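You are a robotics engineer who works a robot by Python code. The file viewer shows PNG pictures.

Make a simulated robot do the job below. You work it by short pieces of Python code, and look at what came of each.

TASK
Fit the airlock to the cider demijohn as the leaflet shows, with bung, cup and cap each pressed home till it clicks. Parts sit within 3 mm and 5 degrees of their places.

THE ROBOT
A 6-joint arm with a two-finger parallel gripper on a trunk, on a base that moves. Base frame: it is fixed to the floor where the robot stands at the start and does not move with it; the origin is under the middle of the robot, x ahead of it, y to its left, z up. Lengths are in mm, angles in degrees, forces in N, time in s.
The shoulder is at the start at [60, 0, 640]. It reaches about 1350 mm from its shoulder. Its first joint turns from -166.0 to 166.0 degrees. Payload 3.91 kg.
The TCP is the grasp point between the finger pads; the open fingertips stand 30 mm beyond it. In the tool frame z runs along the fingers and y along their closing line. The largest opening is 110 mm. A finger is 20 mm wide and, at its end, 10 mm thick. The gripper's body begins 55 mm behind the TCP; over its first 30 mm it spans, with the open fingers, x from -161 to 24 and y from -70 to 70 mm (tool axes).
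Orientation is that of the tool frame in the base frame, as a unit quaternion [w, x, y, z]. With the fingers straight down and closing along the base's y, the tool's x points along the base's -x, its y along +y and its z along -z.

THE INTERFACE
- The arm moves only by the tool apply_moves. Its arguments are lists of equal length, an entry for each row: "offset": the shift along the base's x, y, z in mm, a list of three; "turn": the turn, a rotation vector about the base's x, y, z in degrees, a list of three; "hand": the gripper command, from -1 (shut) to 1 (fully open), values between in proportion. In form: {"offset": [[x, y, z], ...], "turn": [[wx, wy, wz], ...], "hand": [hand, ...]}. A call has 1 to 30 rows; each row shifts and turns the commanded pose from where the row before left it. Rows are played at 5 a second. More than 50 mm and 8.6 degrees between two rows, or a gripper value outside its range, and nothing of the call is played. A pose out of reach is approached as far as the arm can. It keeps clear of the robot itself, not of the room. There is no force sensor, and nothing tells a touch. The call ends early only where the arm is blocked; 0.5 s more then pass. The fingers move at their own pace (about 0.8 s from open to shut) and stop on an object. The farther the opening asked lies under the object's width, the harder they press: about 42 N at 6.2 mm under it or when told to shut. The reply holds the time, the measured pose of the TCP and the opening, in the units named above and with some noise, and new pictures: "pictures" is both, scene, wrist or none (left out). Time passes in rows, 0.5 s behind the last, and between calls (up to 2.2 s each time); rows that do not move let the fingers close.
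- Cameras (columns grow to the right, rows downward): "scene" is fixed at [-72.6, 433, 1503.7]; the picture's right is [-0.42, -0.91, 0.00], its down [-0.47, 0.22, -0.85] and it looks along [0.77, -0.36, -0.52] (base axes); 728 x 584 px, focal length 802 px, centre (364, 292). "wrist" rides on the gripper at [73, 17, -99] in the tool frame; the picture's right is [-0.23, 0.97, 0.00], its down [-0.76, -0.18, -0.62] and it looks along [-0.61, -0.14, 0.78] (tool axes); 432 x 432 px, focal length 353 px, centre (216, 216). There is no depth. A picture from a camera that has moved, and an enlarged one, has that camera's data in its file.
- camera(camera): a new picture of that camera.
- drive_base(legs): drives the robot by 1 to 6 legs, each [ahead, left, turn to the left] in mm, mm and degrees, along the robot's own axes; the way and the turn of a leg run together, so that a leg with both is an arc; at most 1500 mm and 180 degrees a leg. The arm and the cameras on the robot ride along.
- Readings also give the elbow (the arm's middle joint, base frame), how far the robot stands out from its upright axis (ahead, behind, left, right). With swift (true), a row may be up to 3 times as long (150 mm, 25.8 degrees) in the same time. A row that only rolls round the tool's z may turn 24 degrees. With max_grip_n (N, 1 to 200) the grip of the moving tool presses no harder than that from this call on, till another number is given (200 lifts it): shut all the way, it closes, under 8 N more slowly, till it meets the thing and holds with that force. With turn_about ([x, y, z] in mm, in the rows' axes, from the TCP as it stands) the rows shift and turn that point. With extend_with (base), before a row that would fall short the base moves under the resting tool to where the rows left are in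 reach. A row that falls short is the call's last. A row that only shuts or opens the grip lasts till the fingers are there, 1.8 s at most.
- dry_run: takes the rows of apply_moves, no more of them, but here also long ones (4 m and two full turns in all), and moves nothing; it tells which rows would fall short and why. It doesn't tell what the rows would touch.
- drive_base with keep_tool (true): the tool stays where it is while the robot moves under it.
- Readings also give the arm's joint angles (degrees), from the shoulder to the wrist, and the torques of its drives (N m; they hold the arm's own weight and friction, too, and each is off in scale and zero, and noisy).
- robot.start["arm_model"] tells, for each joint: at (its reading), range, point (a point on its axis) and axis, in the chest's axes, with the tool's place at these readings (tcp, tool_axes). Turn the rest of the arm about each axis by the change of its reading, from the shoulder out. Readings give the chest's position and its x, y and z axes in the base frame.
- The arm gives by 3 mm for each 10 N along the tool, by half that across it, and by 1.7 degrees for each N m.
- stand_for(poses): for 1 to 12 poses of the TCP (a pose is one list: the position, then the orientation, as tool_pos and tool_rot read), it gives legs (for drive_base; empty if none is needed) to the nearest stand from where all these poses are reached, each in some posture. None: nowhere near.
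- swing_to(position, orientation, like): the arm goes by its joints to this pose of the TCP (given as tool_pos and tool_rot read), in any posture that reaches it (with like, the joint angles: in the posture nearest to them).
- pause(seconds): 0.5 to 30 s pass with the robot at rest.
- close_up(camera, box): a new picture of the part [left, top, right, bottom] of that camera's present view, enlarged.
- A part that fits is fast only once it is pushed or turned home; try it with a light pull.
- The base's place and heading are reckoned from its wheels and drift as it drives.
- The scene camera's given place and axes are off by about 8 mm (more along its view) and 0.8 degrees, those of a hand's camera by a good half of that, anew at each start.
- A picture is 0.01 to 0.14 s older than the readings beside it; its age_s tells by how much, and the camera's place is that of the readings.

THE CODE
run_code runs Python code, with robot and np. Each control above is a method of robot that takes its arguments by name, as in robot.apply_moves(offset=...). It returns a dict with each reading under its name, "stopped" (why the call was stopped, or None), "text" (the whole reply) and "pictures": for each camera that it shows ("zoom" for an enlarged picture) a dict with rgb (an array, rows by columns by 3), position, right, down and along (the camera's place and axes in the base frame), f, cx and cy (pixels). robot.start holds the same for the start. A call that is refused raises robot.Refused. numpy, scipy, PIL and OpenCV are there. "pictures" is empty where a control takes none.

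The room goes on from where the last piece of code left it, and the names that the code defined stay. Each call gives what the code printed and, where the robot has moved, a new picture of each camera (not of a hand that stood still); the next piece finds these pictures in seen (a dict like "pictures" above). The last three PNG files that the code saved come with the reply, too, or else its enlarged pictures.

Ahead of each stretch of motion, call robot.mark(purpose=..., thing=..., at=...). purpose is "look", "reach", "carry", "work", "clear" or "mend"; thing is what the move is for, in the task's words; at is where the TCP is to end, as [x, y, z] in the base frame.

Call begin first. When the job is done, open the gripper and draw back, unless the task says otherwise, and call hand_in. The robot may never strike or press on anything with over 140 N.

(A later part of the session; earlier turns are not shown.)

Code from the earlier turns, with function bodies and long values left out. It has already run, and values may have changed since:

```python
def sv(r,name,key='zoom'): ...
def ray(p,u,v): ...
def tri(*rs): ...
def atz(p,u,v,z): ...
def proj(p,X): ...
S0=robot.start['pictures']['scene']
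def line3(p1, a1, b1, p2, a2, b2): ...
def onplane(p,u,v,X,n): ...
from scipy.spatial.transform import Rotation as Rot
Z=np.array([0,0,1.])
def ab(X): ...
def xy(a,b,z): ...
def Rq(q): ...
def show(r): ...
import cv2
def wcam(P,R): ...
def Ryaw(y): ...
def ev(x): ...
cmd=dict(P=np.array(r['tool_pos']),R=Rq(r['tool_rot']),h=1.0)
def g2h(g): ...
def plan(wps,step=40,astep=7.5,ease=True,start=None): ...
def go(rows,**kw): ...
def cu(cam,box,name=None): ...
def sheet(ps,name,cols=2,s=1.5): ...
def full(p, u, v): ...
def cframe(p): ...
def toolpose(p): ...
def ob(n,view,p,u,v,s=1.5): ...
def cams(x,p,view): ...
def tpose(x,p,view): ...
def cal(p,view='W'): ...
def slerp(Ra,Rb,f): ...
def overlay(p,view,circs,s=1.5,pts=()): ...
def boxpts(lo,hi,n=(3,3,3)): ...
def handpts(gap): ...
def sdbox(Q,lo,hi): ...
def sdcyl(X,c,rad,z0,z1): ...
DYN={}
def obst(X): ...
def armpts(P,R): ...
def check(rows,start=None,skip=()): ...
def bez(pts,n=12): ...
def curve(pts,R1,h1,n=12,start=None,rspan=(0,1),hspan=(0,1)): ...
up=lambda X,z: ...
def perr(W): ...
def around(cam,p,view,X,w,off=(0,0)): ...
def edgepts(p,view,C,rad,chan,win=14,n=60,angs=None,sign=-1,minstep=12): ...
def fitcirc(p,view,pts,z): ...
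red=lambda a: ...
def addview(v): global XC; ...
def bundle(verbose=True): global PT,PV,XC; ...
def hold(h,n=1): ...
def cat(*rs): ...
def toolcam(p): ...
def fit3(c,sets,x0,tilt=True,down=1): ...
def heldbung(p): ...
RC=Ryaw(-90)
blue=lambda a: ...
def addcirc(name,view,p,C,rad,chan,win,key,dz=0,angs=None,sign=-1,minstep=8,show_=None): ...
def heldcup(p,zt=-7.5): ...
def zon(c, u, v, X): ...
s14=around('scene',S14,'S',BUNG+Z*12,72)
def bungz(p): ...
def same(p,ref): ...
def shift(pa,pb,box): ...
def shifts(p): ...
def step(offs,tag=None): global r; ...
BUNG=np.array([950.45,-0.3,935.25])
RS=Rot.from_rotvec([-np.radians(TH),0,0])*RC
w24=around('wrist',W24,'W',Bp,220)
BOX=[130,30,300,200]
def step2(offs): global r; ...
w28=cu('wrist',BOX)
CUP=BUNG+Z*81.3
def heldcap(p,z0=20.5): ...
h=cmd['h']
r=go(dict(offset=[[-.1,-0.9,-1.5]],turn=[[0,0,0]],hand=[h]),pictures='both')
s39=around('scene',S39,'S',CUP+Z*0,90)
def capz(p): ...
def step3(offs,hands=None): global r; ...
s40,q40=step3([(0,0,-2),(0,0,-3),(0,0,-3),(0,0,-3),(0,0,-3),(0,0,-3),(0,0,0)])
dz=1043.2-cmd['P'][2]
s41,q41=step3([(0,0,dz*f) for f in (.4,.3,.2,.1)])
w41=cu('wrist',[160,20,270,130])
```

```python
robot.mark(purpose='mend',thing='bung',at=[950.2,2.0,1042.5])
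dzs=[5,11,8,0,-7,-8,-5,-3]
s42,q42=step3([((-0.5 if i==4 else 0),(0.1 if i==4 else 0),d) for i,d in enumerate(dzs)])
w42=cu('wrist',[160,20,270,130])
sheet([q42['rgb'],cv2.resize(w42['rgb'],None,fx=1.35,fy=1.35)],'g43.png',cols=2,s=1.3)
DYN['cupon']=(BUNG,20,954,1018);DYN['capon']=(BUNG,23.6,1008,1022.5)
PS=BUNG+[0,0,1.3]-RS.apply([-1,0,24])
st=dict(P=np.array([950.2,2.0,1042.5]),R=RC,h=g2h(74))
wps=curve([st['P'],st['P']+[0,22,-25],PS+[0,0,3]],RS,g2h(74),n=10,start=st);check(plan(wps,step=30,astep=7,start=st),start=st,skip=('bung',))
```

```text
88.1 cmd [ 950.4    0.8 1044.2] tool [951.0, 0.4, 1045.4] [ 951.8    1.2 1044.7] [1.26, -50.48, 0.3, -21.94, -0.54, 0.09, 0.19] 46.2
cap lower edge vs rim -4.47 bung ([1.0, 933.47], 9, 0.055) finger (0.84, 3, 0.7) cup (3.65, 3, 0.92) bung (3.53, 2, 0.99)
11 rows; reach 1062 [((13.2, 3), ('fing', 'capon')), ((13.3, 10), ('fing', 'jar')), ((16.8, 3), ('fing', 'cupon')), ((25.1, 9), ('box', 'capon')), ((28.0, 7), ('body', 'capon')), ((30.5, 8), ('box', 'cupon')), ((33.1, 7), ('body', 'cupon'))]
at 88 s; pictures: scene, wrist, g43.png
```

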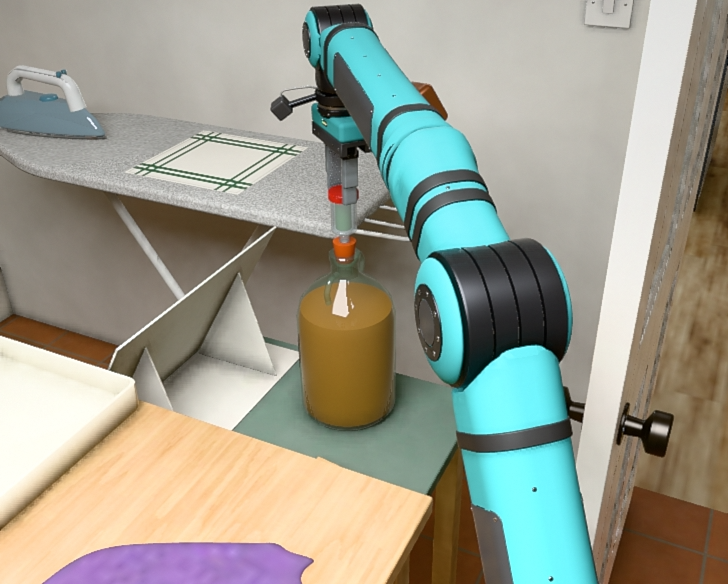

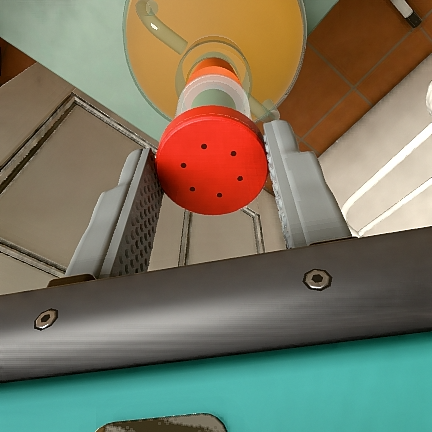

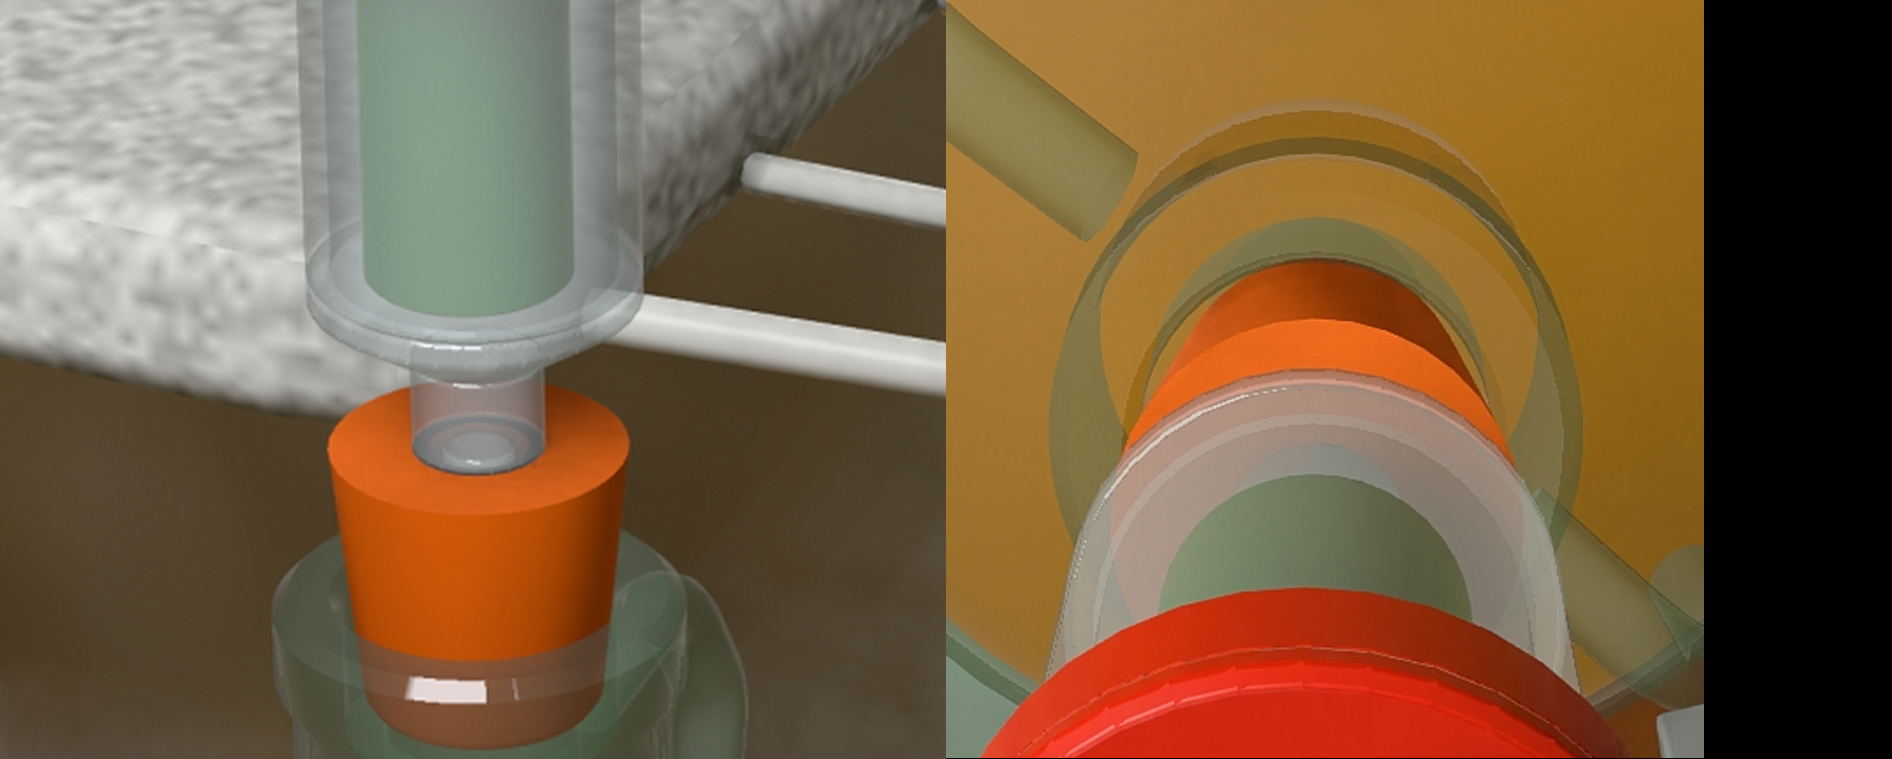

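```python
robot.mark(purpose='mend',thing='bung',at=[float(x) for x in PS])
h3=g2h(74)
s43,q43=step3([(-.1,.4,-2.1),(0,0,0),(0,0,0)],[h,h,h3])
sheet([around('scene',r['pictures']['scene'],'S',BUNG+Z*35,121)],'g44.png',cols=1,s=1.3)
```

```text
89.2 cmd [ 950.2    1.2 1042.1] tool [949.6, 1.1, 1041.5] [ 950.4    1.7 1041.1] [1.12, -48.68, 0.73, -21.85, -0.58, -0.02, 0.06] 73.7
cap lower edge vs rim -6.89 bung ([0.2, 936.52], 28, 0.04) finger (0.24, 1, 0.71) cup (1.46, 1, 0.96) bung (1.41, 0, 0.99)
at 89 s; pictures: scene, wrist, g44.png
```

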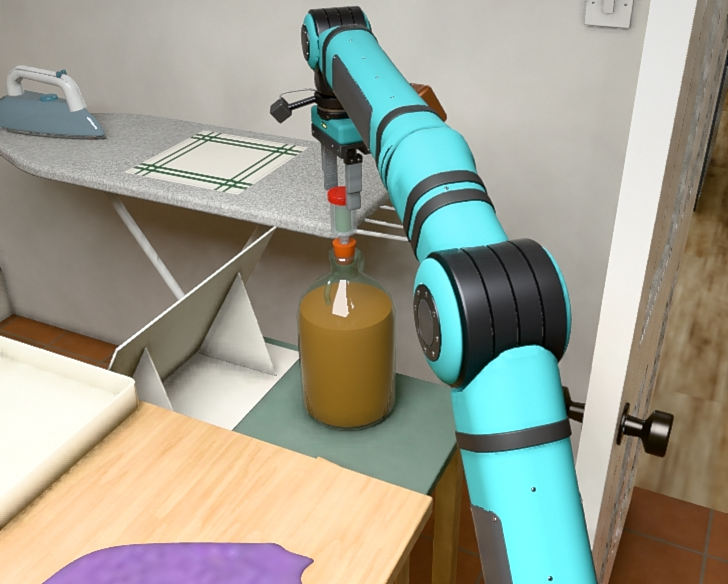

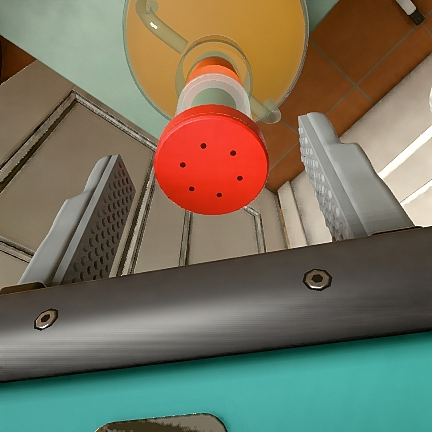

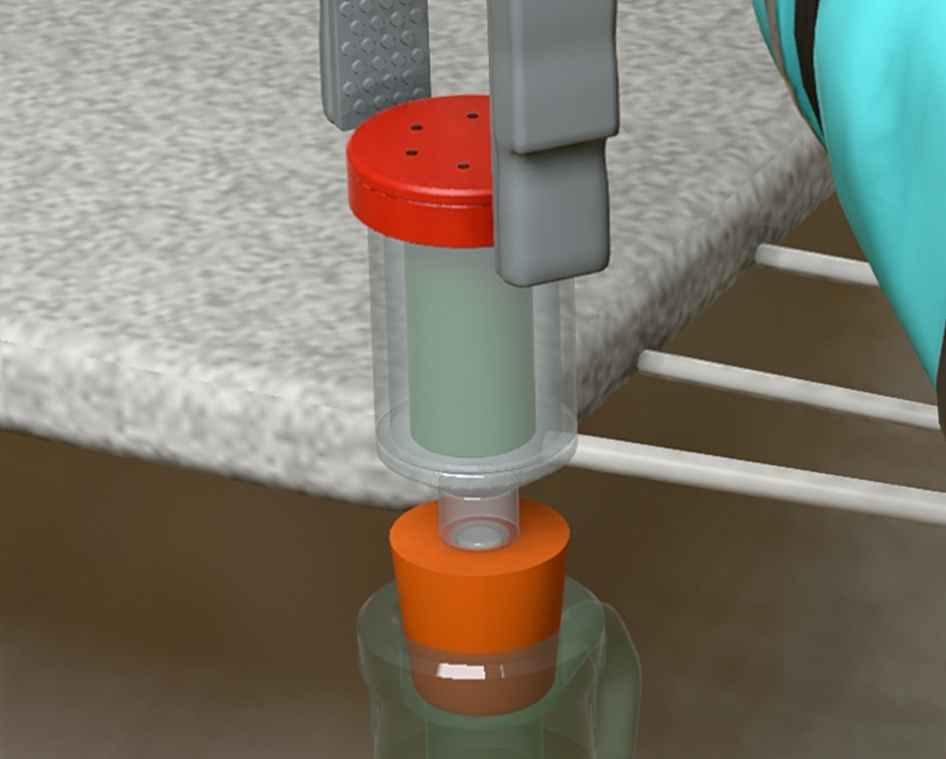

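```python
cmd['P']=np.array([950.2,1.6,1041.6]);cmd['R']=Rot.from_rotvec(np.radians([.4,.08,-.05]))*cmd['R']
wps=curve([cmd['P'],cmd['P']+[0,22,-25],PS+[0,-.8,3]],RS,h3,n=10)
wps[-1]=(wps[-1][0],wps[-1][1],g2h(58));wps[-2]=(wps[-2][0],wps[-2][1],g2h(66))
rows=plan(wps,step=30,astep=7);check(rows,skip=('bung',))
r=go(rows,pictures='both');show(r)
W44=r['pictures']['wrist'];perr(W44)
w44=cu('wrist',BOX);Bp=BUNG+[0,0,1.3]
def bung_side(p):
    # top rim of the bung in the tool frame, from its two corners in the side view
    a=p['rgb'].astype(np.float32);m=((a[...,0]>1.9*a[...,1])&(a[...,0]>45)).astype(np.uint8);n,lab,stt,cen=cv2.connectedComponentsWithStats(m);k=1+stt[1:,4].argmax()
    v,u=np.where(lab==k);i=np.argmax(-u*0.8+v*0.6);j=np.argmax(u*0.9+v*0.35);c=toolcam(p)
    o,d1=ray(c,u[i],v[i]+.5);_,d2=ray(c,u[j]+1,v[j]+.5);half=np.arccos(d1@d2)/2;X=o+(d1+d2)/np.linalg.norm(d1+d2)*17.98/np.sin(half);return X
print('rim in tool',bung_side(w44),'earlier',bung_side(w24),bung_side(w28))
sheet([overlay(w44,'W',[(Bp,18,(0,255,0))],2.2)],'g45.png',cols=1,s=1)
```

```text
11 rows; reach 1062 [((7.2, 10), ('fing', 'jar')), ((9.7, 10), ('fing', 'cupon')), ((13.2, 4), ('fing', 'capon')), ((24.4, 9), ('box', 'capon')), ((27.2, 7), ('body', 'capon')), ((29.7, 8), ('box', 'cupon')), ((32.3, 7), ('body', 'cupon'))]
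stopped None
time 92.0
tool_pos [952.3, 21.1, 947.7]
tool_rot [0.394, 0.584, 0.586, -0.4]
finger_gap 57.7
joint angles [35.3, 28.5, 0.0, 77.9, -67.8, 88.3, 106.8]
joint torques [1.53, -48.59, -0.11, -21.41, -1.51, 0.5, 0.0]
elbow [410.1, 166.6, 1139.7]
robot x, y, heading [41.8, 105.7, 39.8]
cam-derived [952.3  20.6 947.8] err [ 1.8 -0.9  0.2] [-0.28, 0.41, -0.02] | read err [ 1.8 -0.4  0.1] [-0.32, 0.49, -0.14]
rim in tool [ 0.8 -1.  25.6] earlier [-0.9  0.7 27.4] [-0.5  0.5 24.8]
at 92 s; pictures: scene, wrist, g45.png
```

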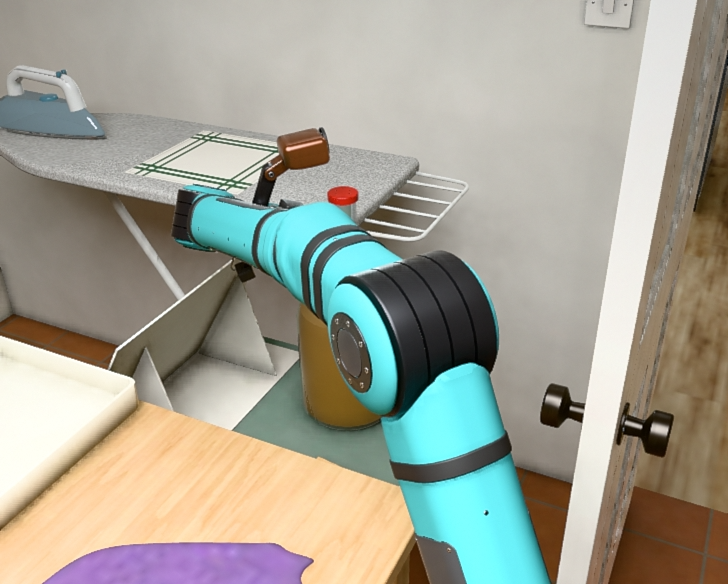

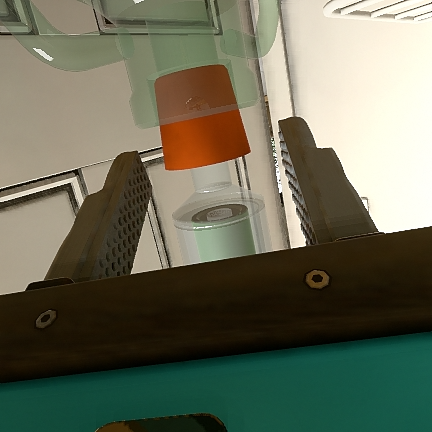

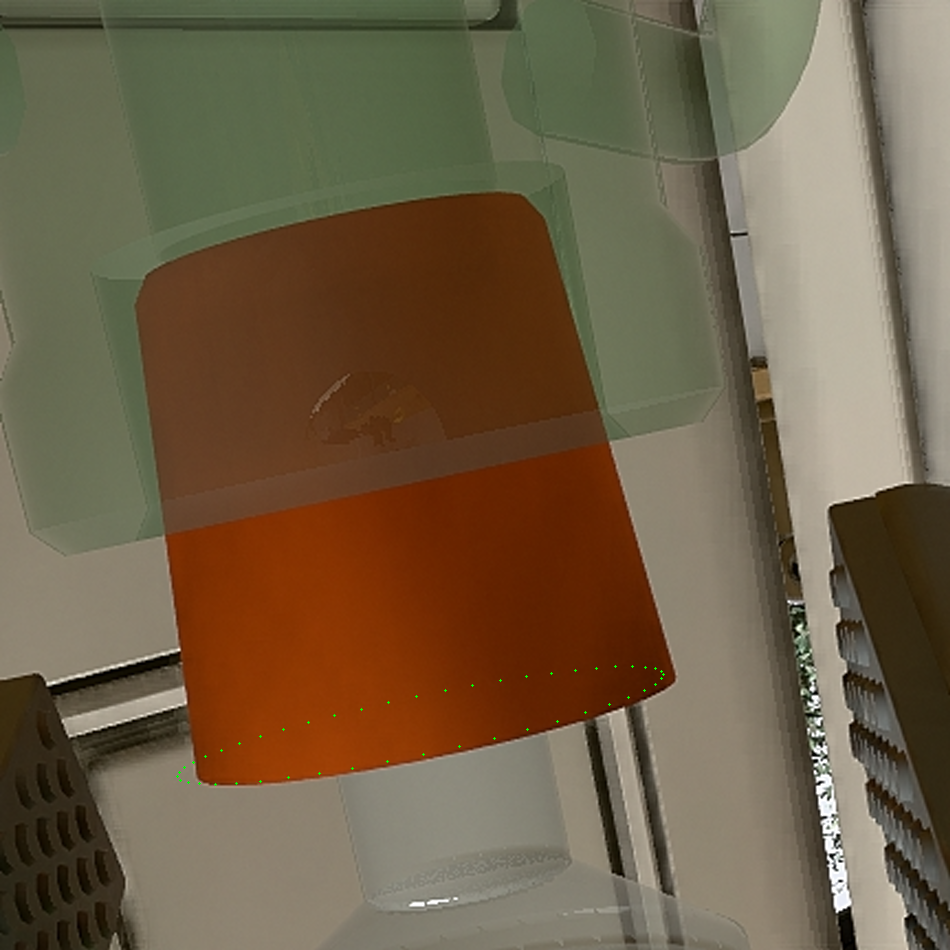

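```python
r=go(dict(offset=[[-.8,-.4,-2.2],[0,0,0],[0,0,0]],turn=[[.15,-.35,.05],[0,0,0],[0,0,0]],hand=[g2h(48),g2h(48),g2h(28)]),pictures='both');show(r)
w45=cu('wrist',BOX);c0=cmd['P'].copy()
robot.mark(purpose='work',thing='bung',at=[float(PS[0]),float(PS[1]),float(PS[2]-1.4)])
if 33<r['finger_gap']<36:
    w46=step2([(0,0,-2),(0,-.3,-2),(0,-.3,-2),(0,-.3,-2),(0,0,0)])
    sheet([w45,w46],'g46.png',s=2.2)
```

```text
stopped None
time 93.2
tool_pos [950.5, 20.4, 945.2]
tool_rot [0.396, 0.586, 0.586, -0.395]
finger_gap 34.3
joint angles [35.4, 28.4, 0.0, 78.3, -67.7, 87.9, 107.4]
joint torques [1.56, -48.24, 0.69, -20.11, -1.23, 0.51, 0.12]
elbow [408.5, 169.8, 1141.3]
robot x, y, heading [41.8, 105.7, 39.8]
94.3 cmd [949.7  20.2 937.4] tool [950.2, 21.4, 945.2] [949.7  20.4 944.3] [35.3, 28.5, 0.0, 78.5, -68.3, 87.9, 107.9] [1.04, -34.9, 0.05, -10.82, 1.89, -0.2, 0.05] 34.3
at 94 s; pictures: scene, wrist, g46.png
```

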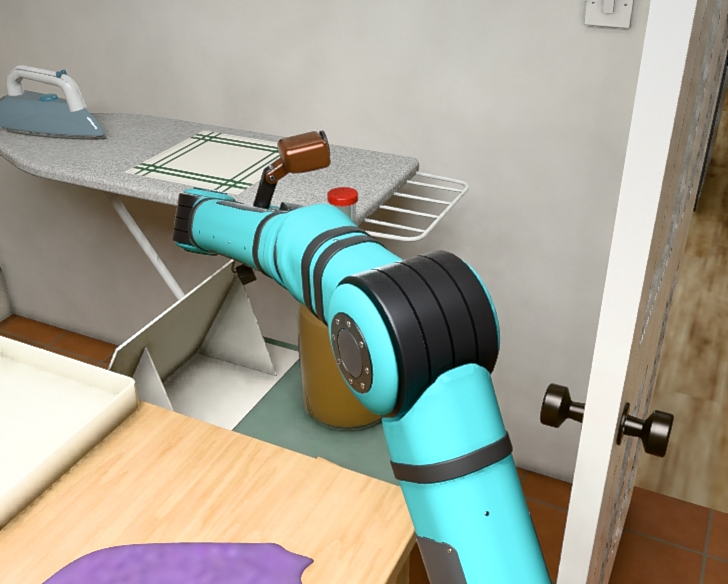

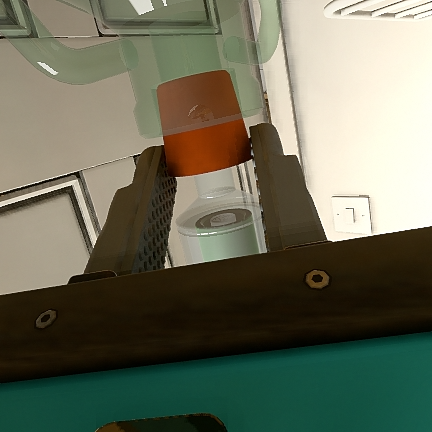

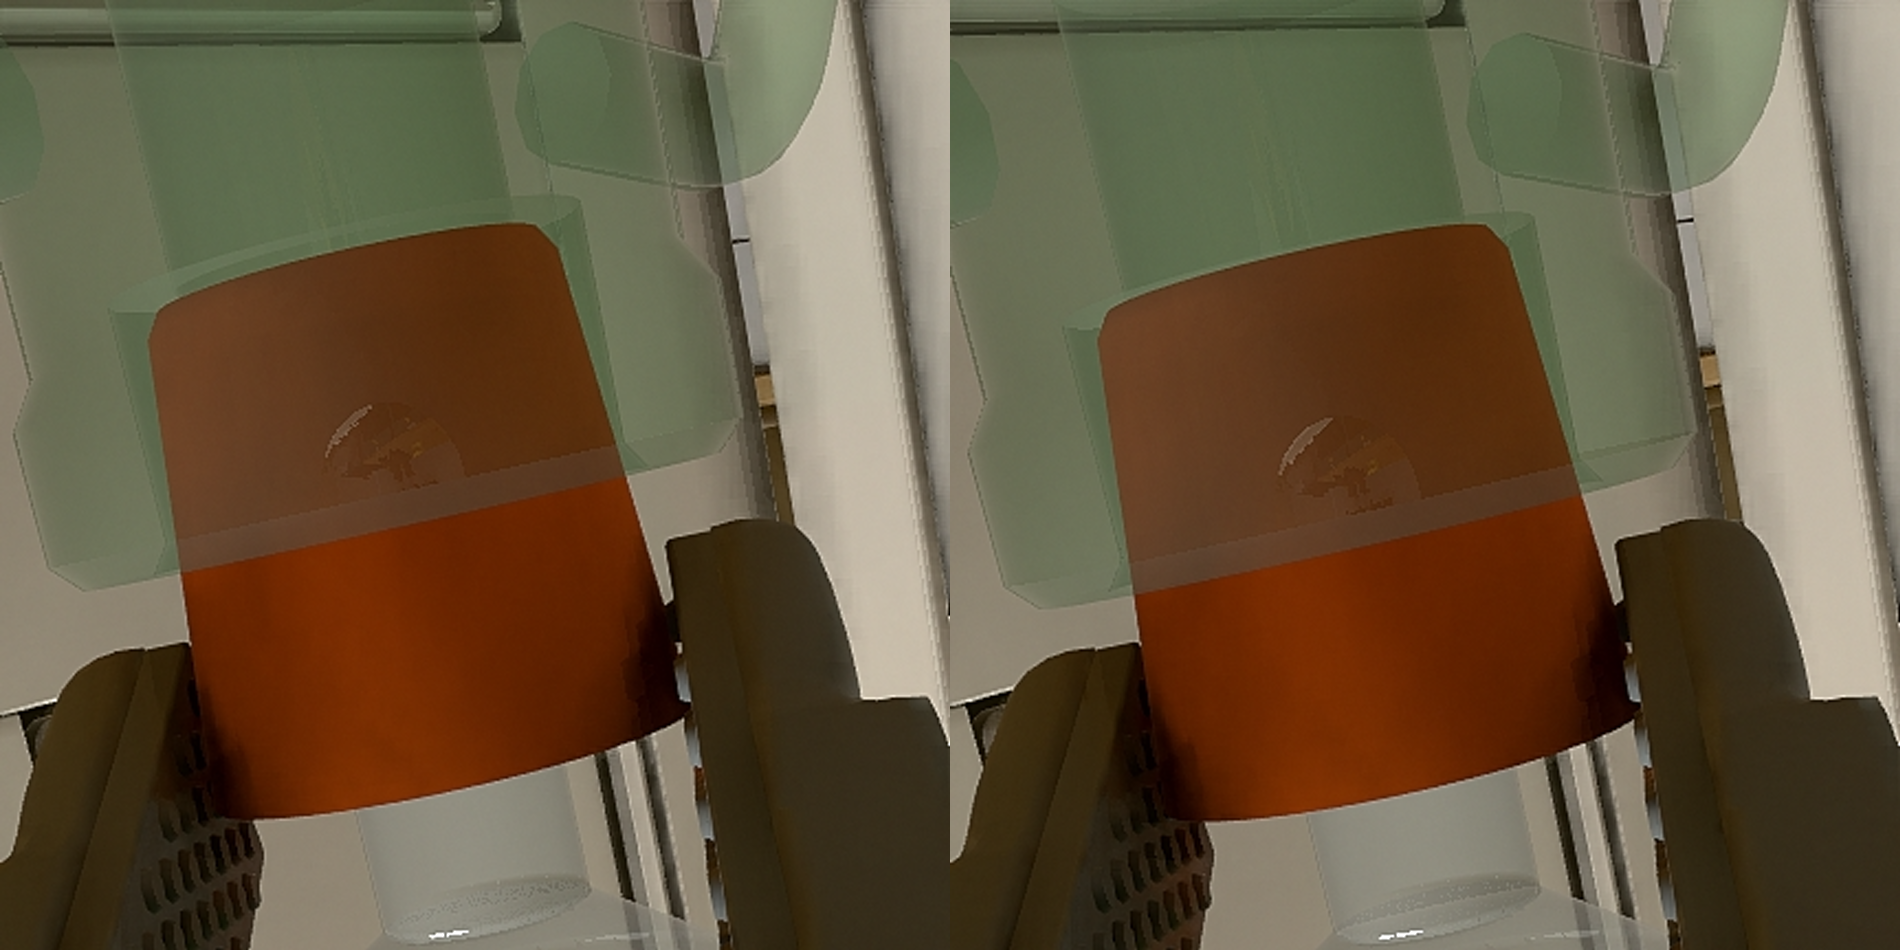

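```python
w47=step2([(0,.4,3.2),(0,.3,2.6),(0,.2,1.4),(0,0,.7)])
sheet([w46,w47],'g47.png',s=2.2)
```

```text
95.3 cmd [949.7  21.1 945.3] tool [950.2, 21.3, 945.4] [949.3  21.2 943.6] [35.4, 28.4, 0.0, 78.5, -67.9, 87.8, 107.7] [1.54, -48.56, 0.18, -20.53, -1.2, 0.61, -0.03] 34.3
at 95 s; pictures: scene, wrist, g47.png
```

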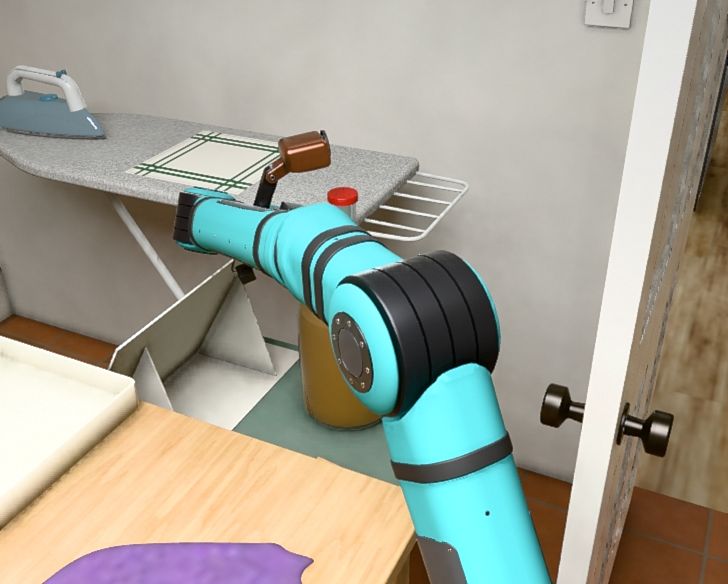

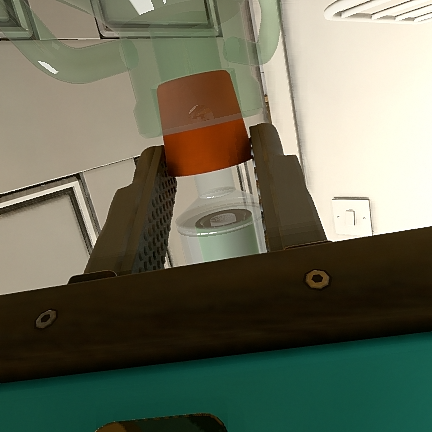

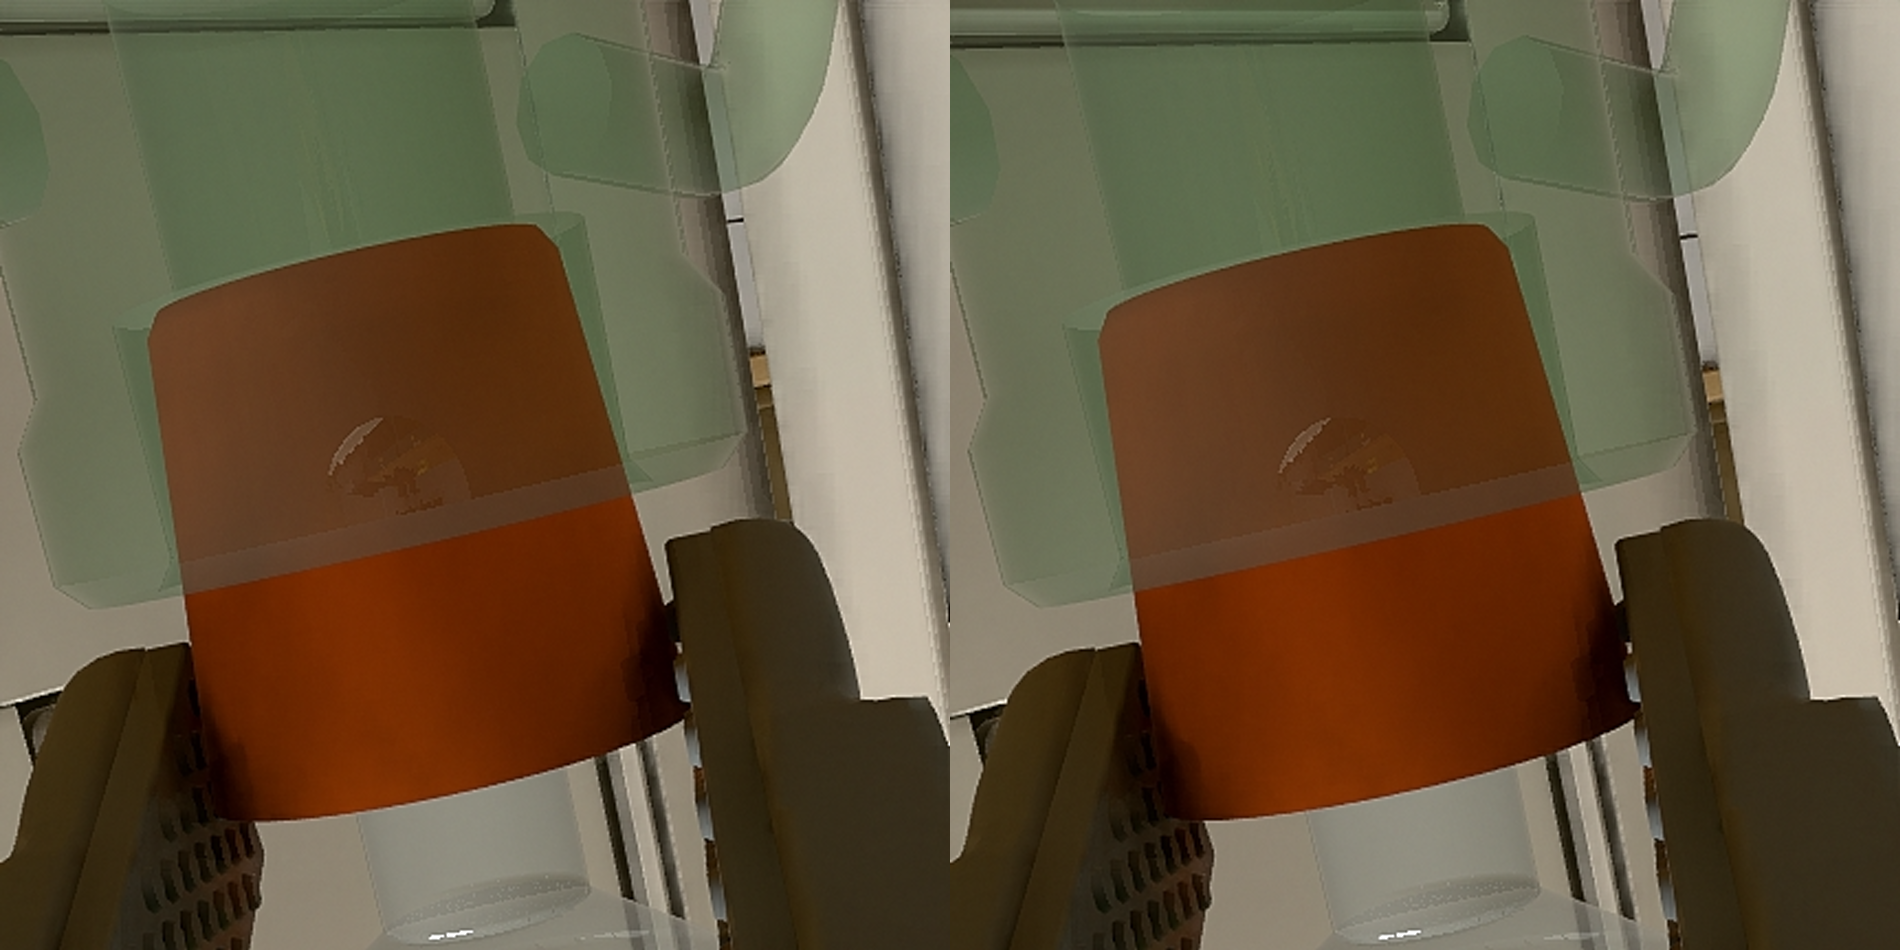

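```python
w48=step2([(0,0,.7),(0,0,.7)])
sheet([w47,w48],'g48.png',s=2.2)
```

```text
95.8 cmd [949.7  21.1 946.7] tool [950.2, 21.3, 945.4] [950.2  20.7 943.2] [35.4, 28.3, 0.0, 78.5, -67.7, 87.7, 107.7] [2.25, -52.83, 0.52, -22.76, -1.96, 1.22, -0.19] 34.3
at 96 s; pictures: scene, wrist, g48.png
```

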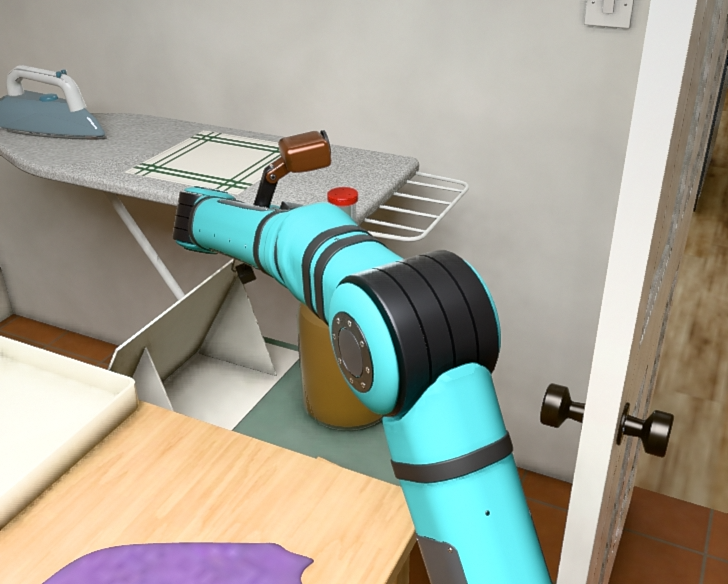

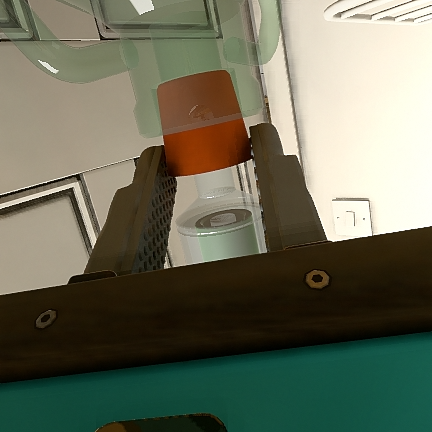

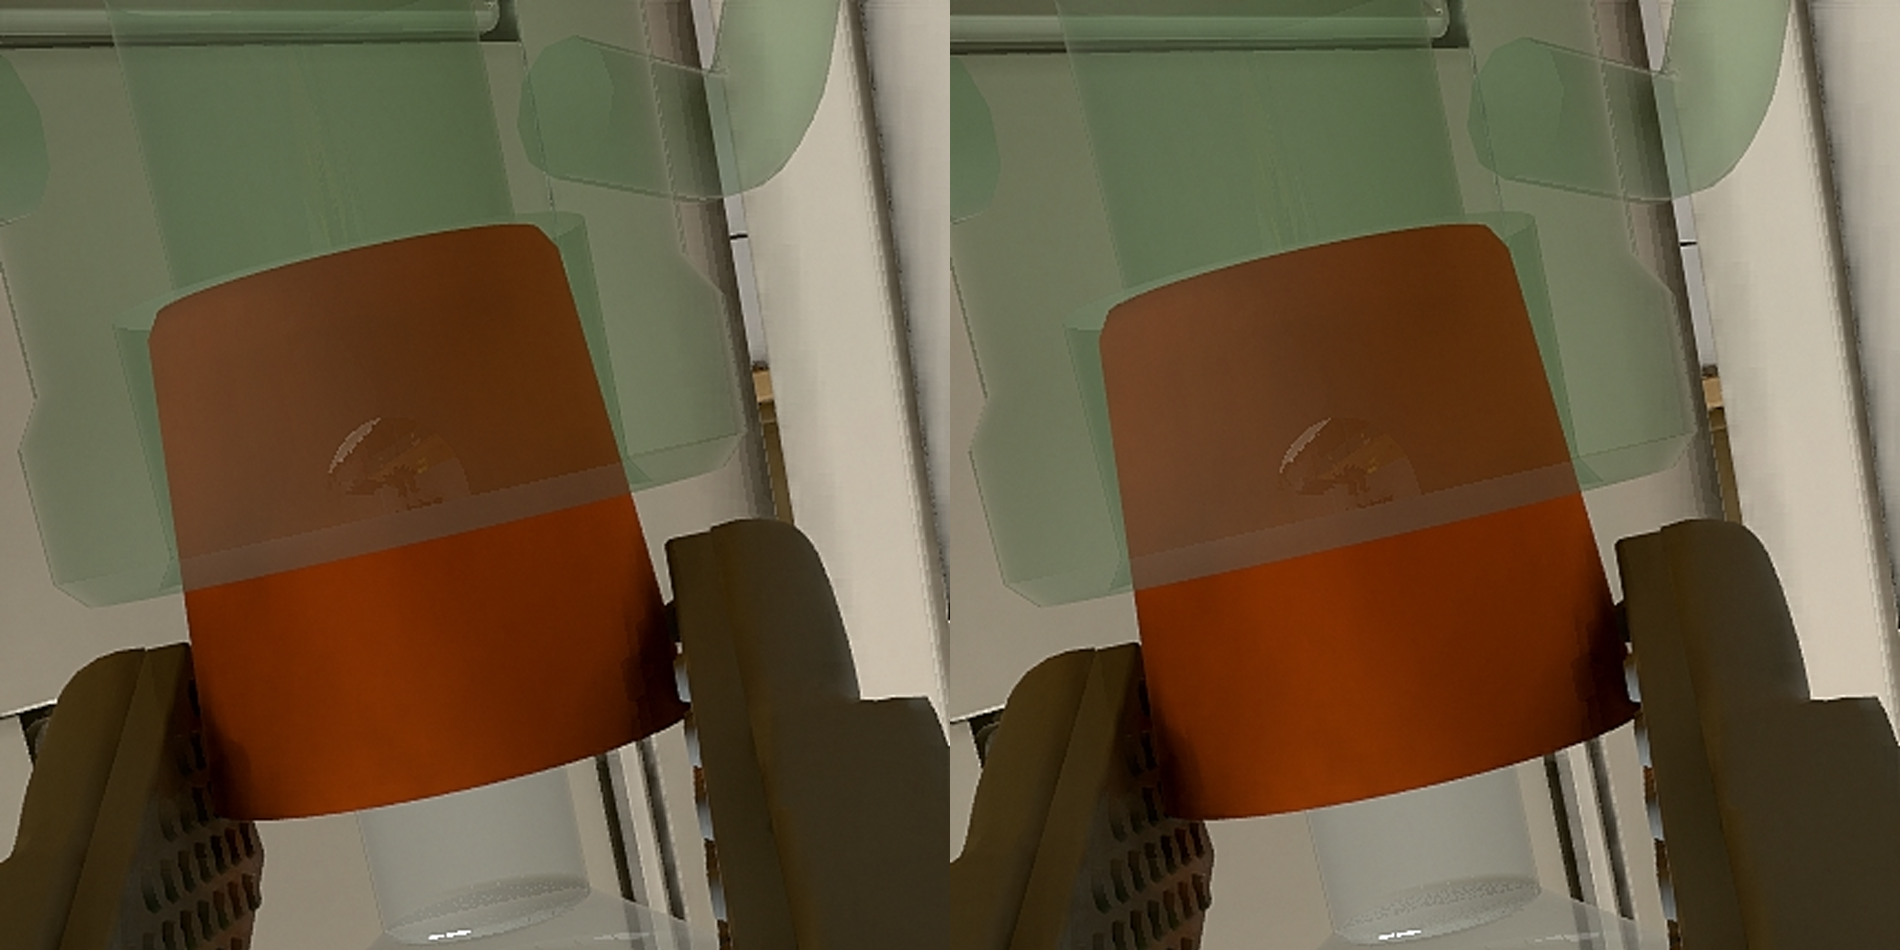

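```python
h=cmd['h'];h6=g2h(80)
rel=dict(offset=[[0.3,0,-1.7],[0,0,0],[0,0,0]],turn=[[0,0,0]]*3,hand=[h,h,g2h(64)])
s0=dict(P=cmd['P']+[0.3,0,-1.7],R=cmd['R'],h=g2h(64))
end=s0['P']+[0,105,62]
back=plan([(s0['P']+[0,45,22],s0['R'],h6),(end,s0['R'],1.0)],step=28,start=s0)
check(back,start=s0,skip=('bung',));print(robot.dry_run(**cat(rel,back))['text'])
robot.mark(purpose='clear',thing='airlock',at=[float(x) for x in end])
r=go(rel,pictures='wrist');w49=cu('wrist',BOX)
r=go(back,pictures='both');show(r)
W50=r['pictures']['wrist'];S50=r['pictures']['scene']
w50=around('wrist',W50,'W',BUNG+Z*20,220);w51=around('wrist',W50,'W',BUNG-Z*12,90);w52=around('wrist',W50,'W',CUP-Z*25,130)
sheet([w49,w50,w51,w52],'g50.png',s=2)
```

```text
6 rows; reach 984 [((10.9, 0), ('fing', 'jar')), ((14.6, 0), ('fing', 'cupon')), ((30.5, 0), ('box', 'capon')), ((35.1, 0), ('box', 'cupon')), ((37.4, 1), ('cam', 'leaf')), ((48.4, 0), ('body', 'capon')), ((48.8, 0), ('body', 'cupon'))]
every row is in reach
stopped None
time 98.4
tool_pos [947.7, 123.8, 1005.7]
tool_rot [0.398, 0.586, 0.586, -0.394]
finger_gap 110.0
joint angles [28.6, 28.6, 0.0, 71.4, -66.3, 96.3, 104.1]
joint torques [0.9, -48.89, 0.0, -21.89, -1.76, 0.36, 0.04]
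elbow [406.8, 206.0, 1137.4]
robot x, y, heading [41.8, 105.7, 39.8]
at 98 s; pictures: scene, wrist, g50.png
```

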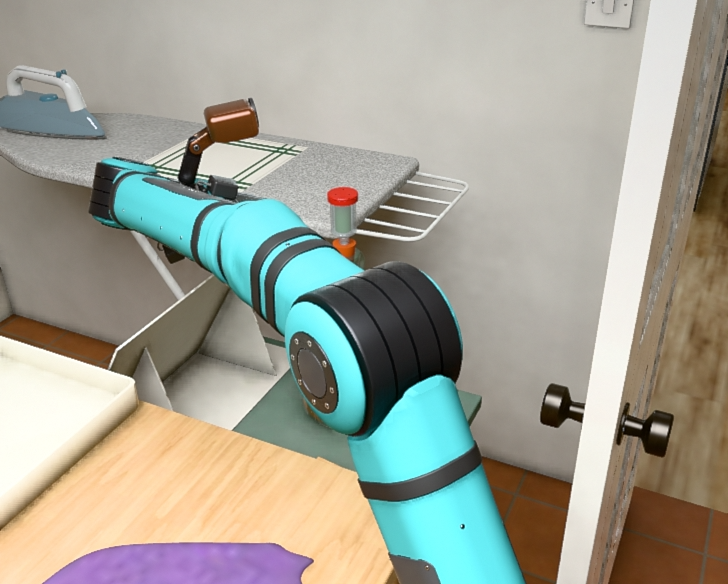

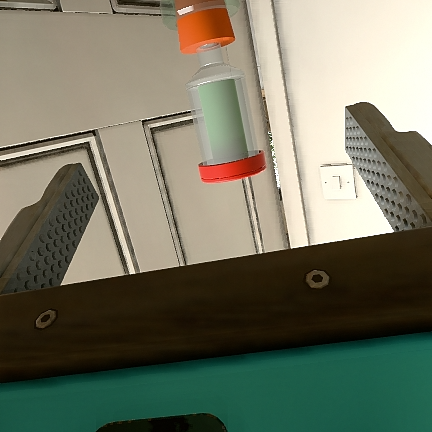

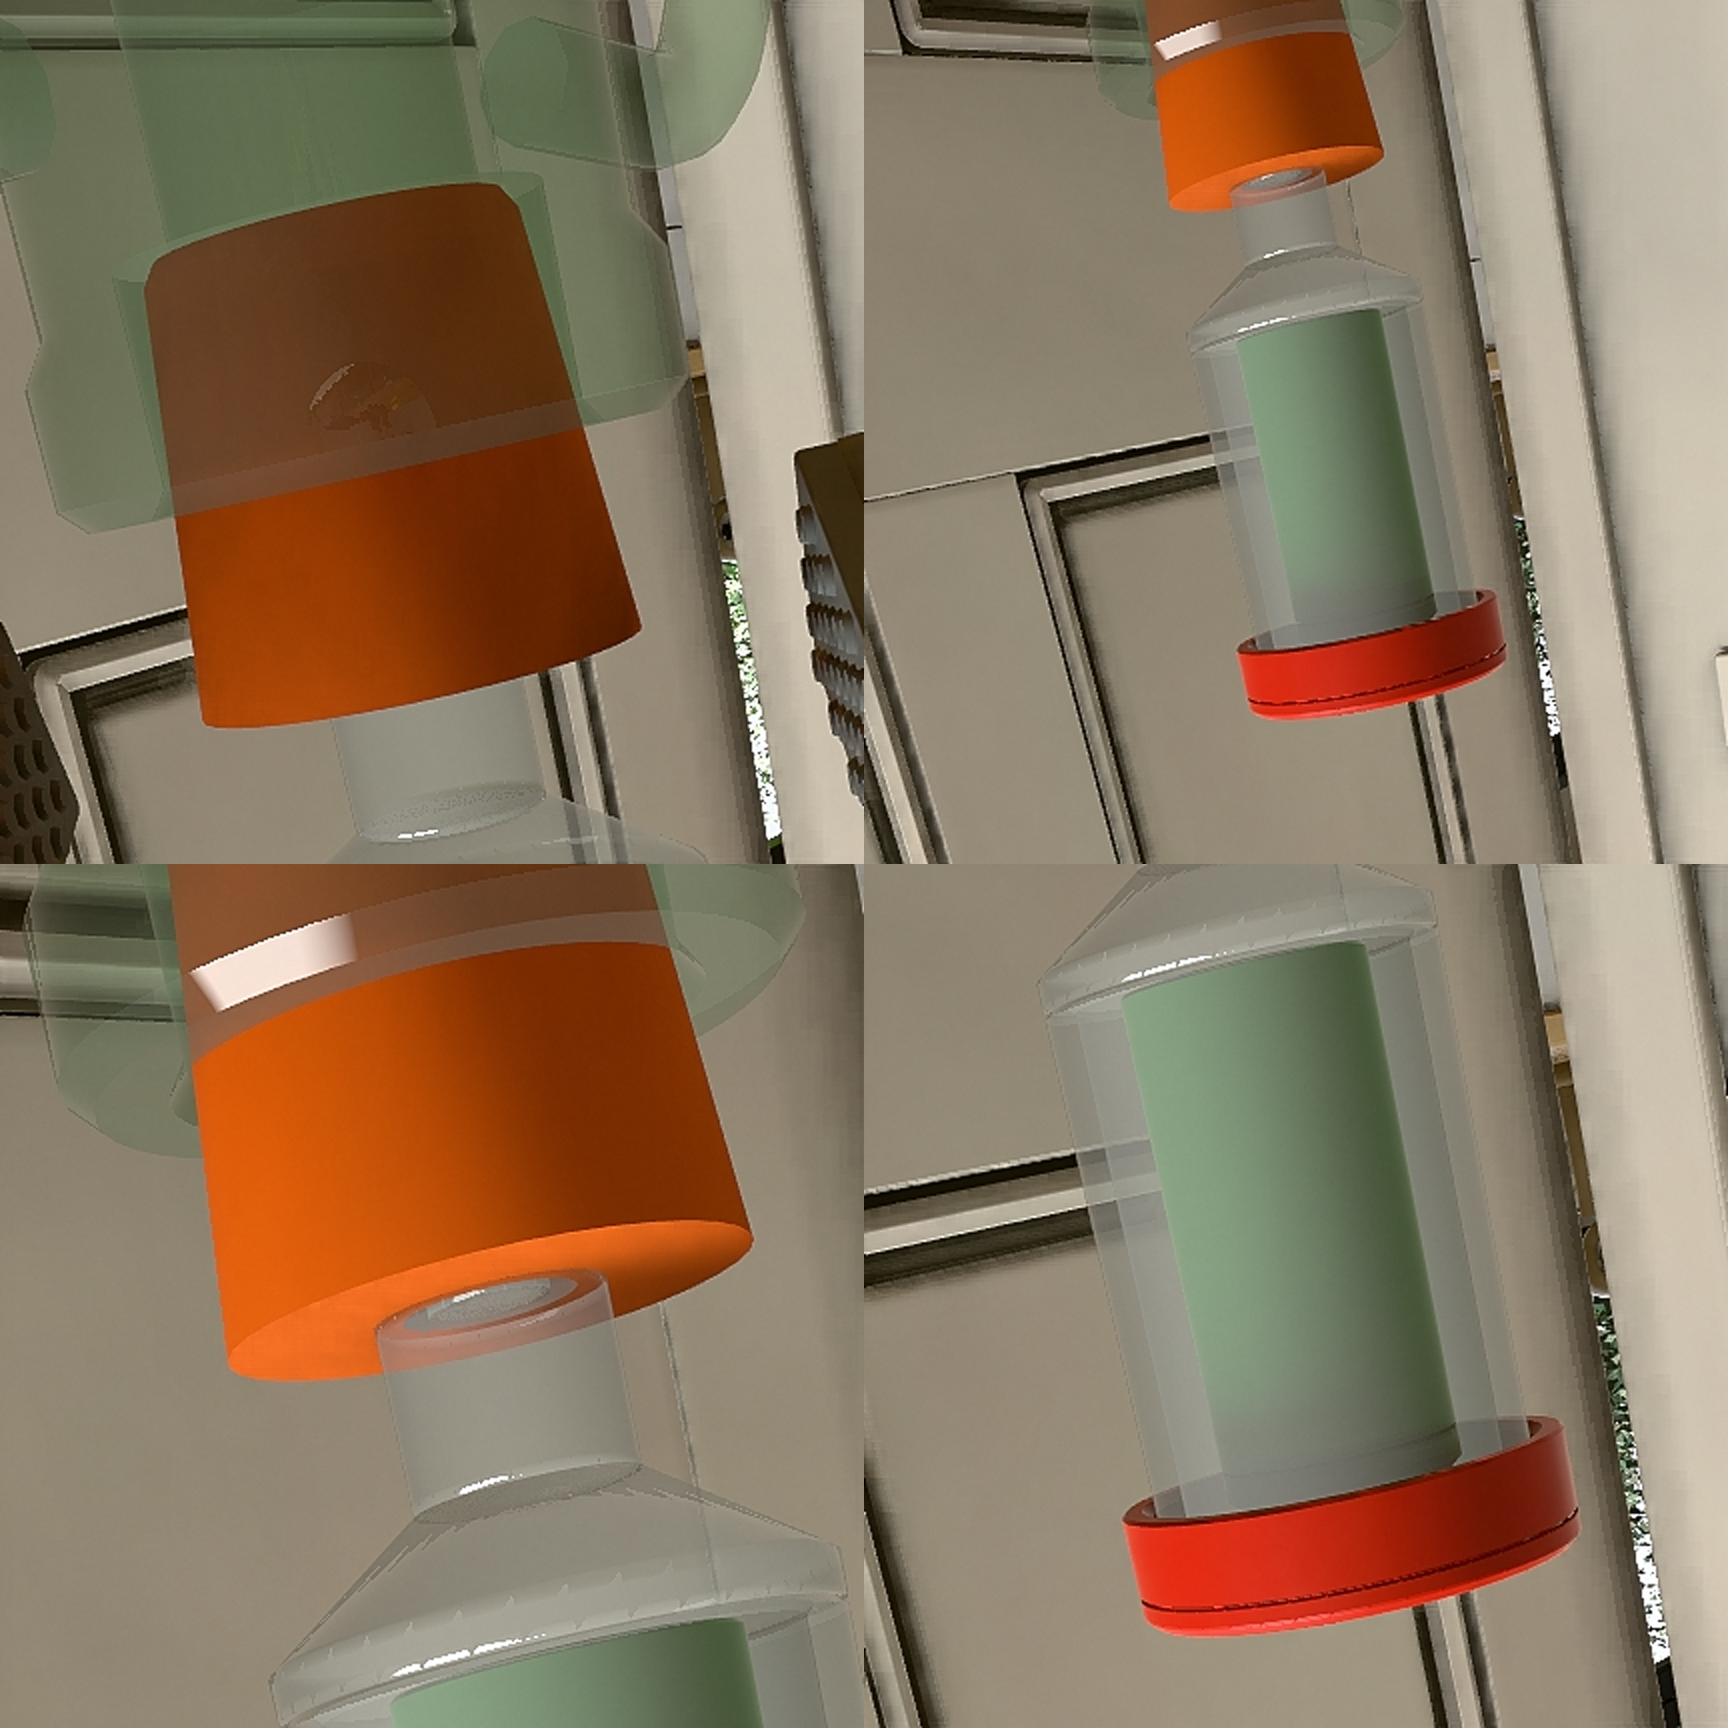

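```python
p=around('scene',S50,'S',CUP,90);q=around('scene',S50,'S',np.array([950.55,-0.15,935.3])+Z*12,72)
print('cap lower edge vs rim (pressed: -8.25)',capz(p));print('cup vs seated',shift(s14,q,(300,270,430,325)),'bung top/collar',shift(q40,q,(330,310,470,385)))
f=around('scene',S50,'S',BUNG+Z*42,100)
print('leaflet, tray moved px',np.abs(S50['rgb'][340:400,90:200].astype(int)-S0['rgb'][340:400,90:200]).mean())
sheet([overlay(f,'S',[(CUP+Z*2.8,23.6,(0,255,255)),(CUP-Z*58,12.5,(255,255,0)),(BUNG,18,(0,255,0))],1.7)],'final.png',cols=1,s=1)
```

```text
cap lower edge vs rim (pressed: -8.25) -8.28
cup vs seated (0.13, -1, 0.97) bung top/collar (0.05, 0, 0.99)
leaflet, tray moved px 10.143383838383839
at 98 s; pictures: final.png
```

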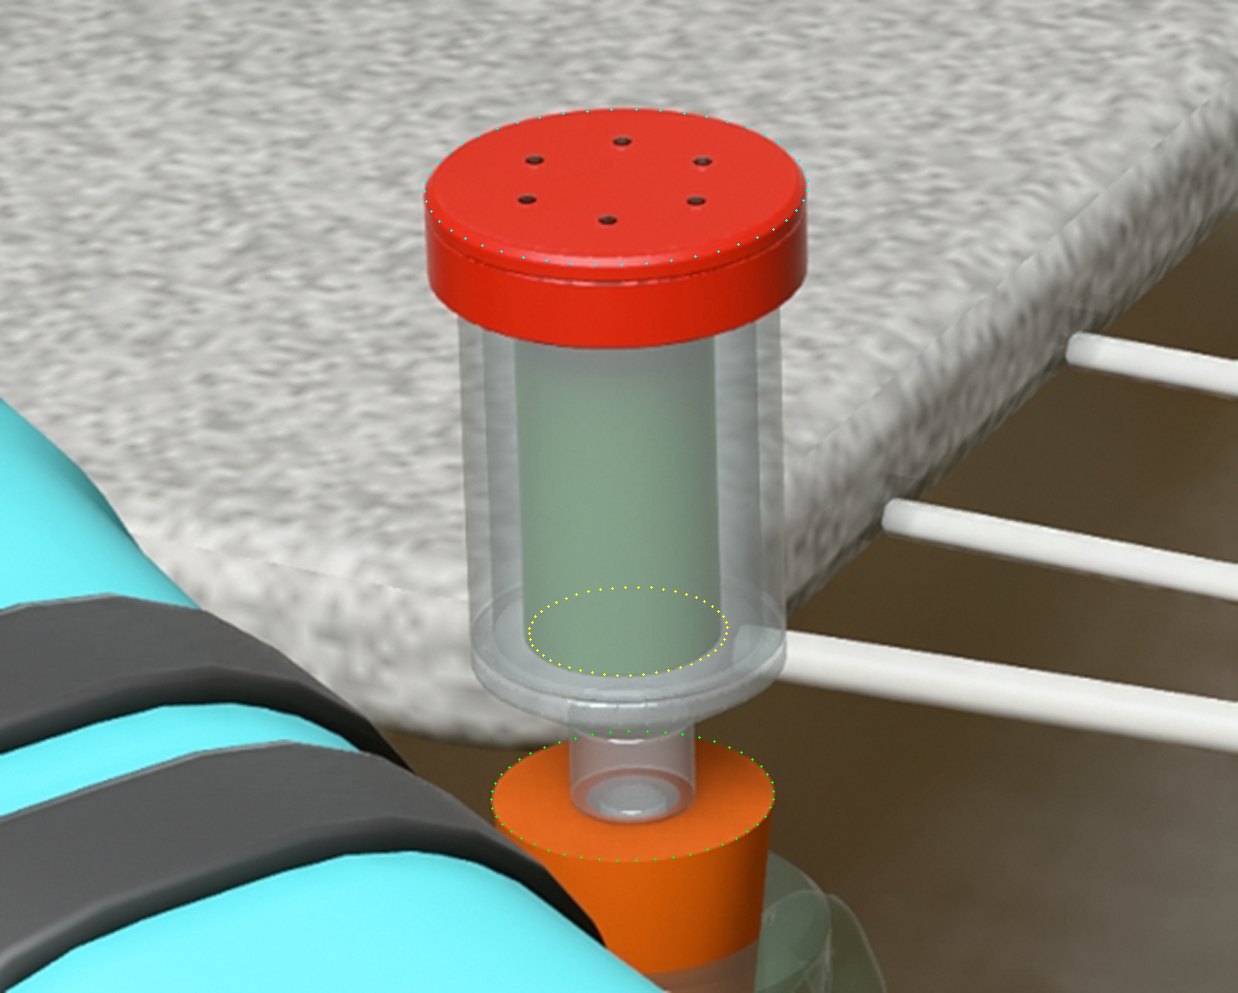

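Request:
hand_in()

```text
Handed in.
```

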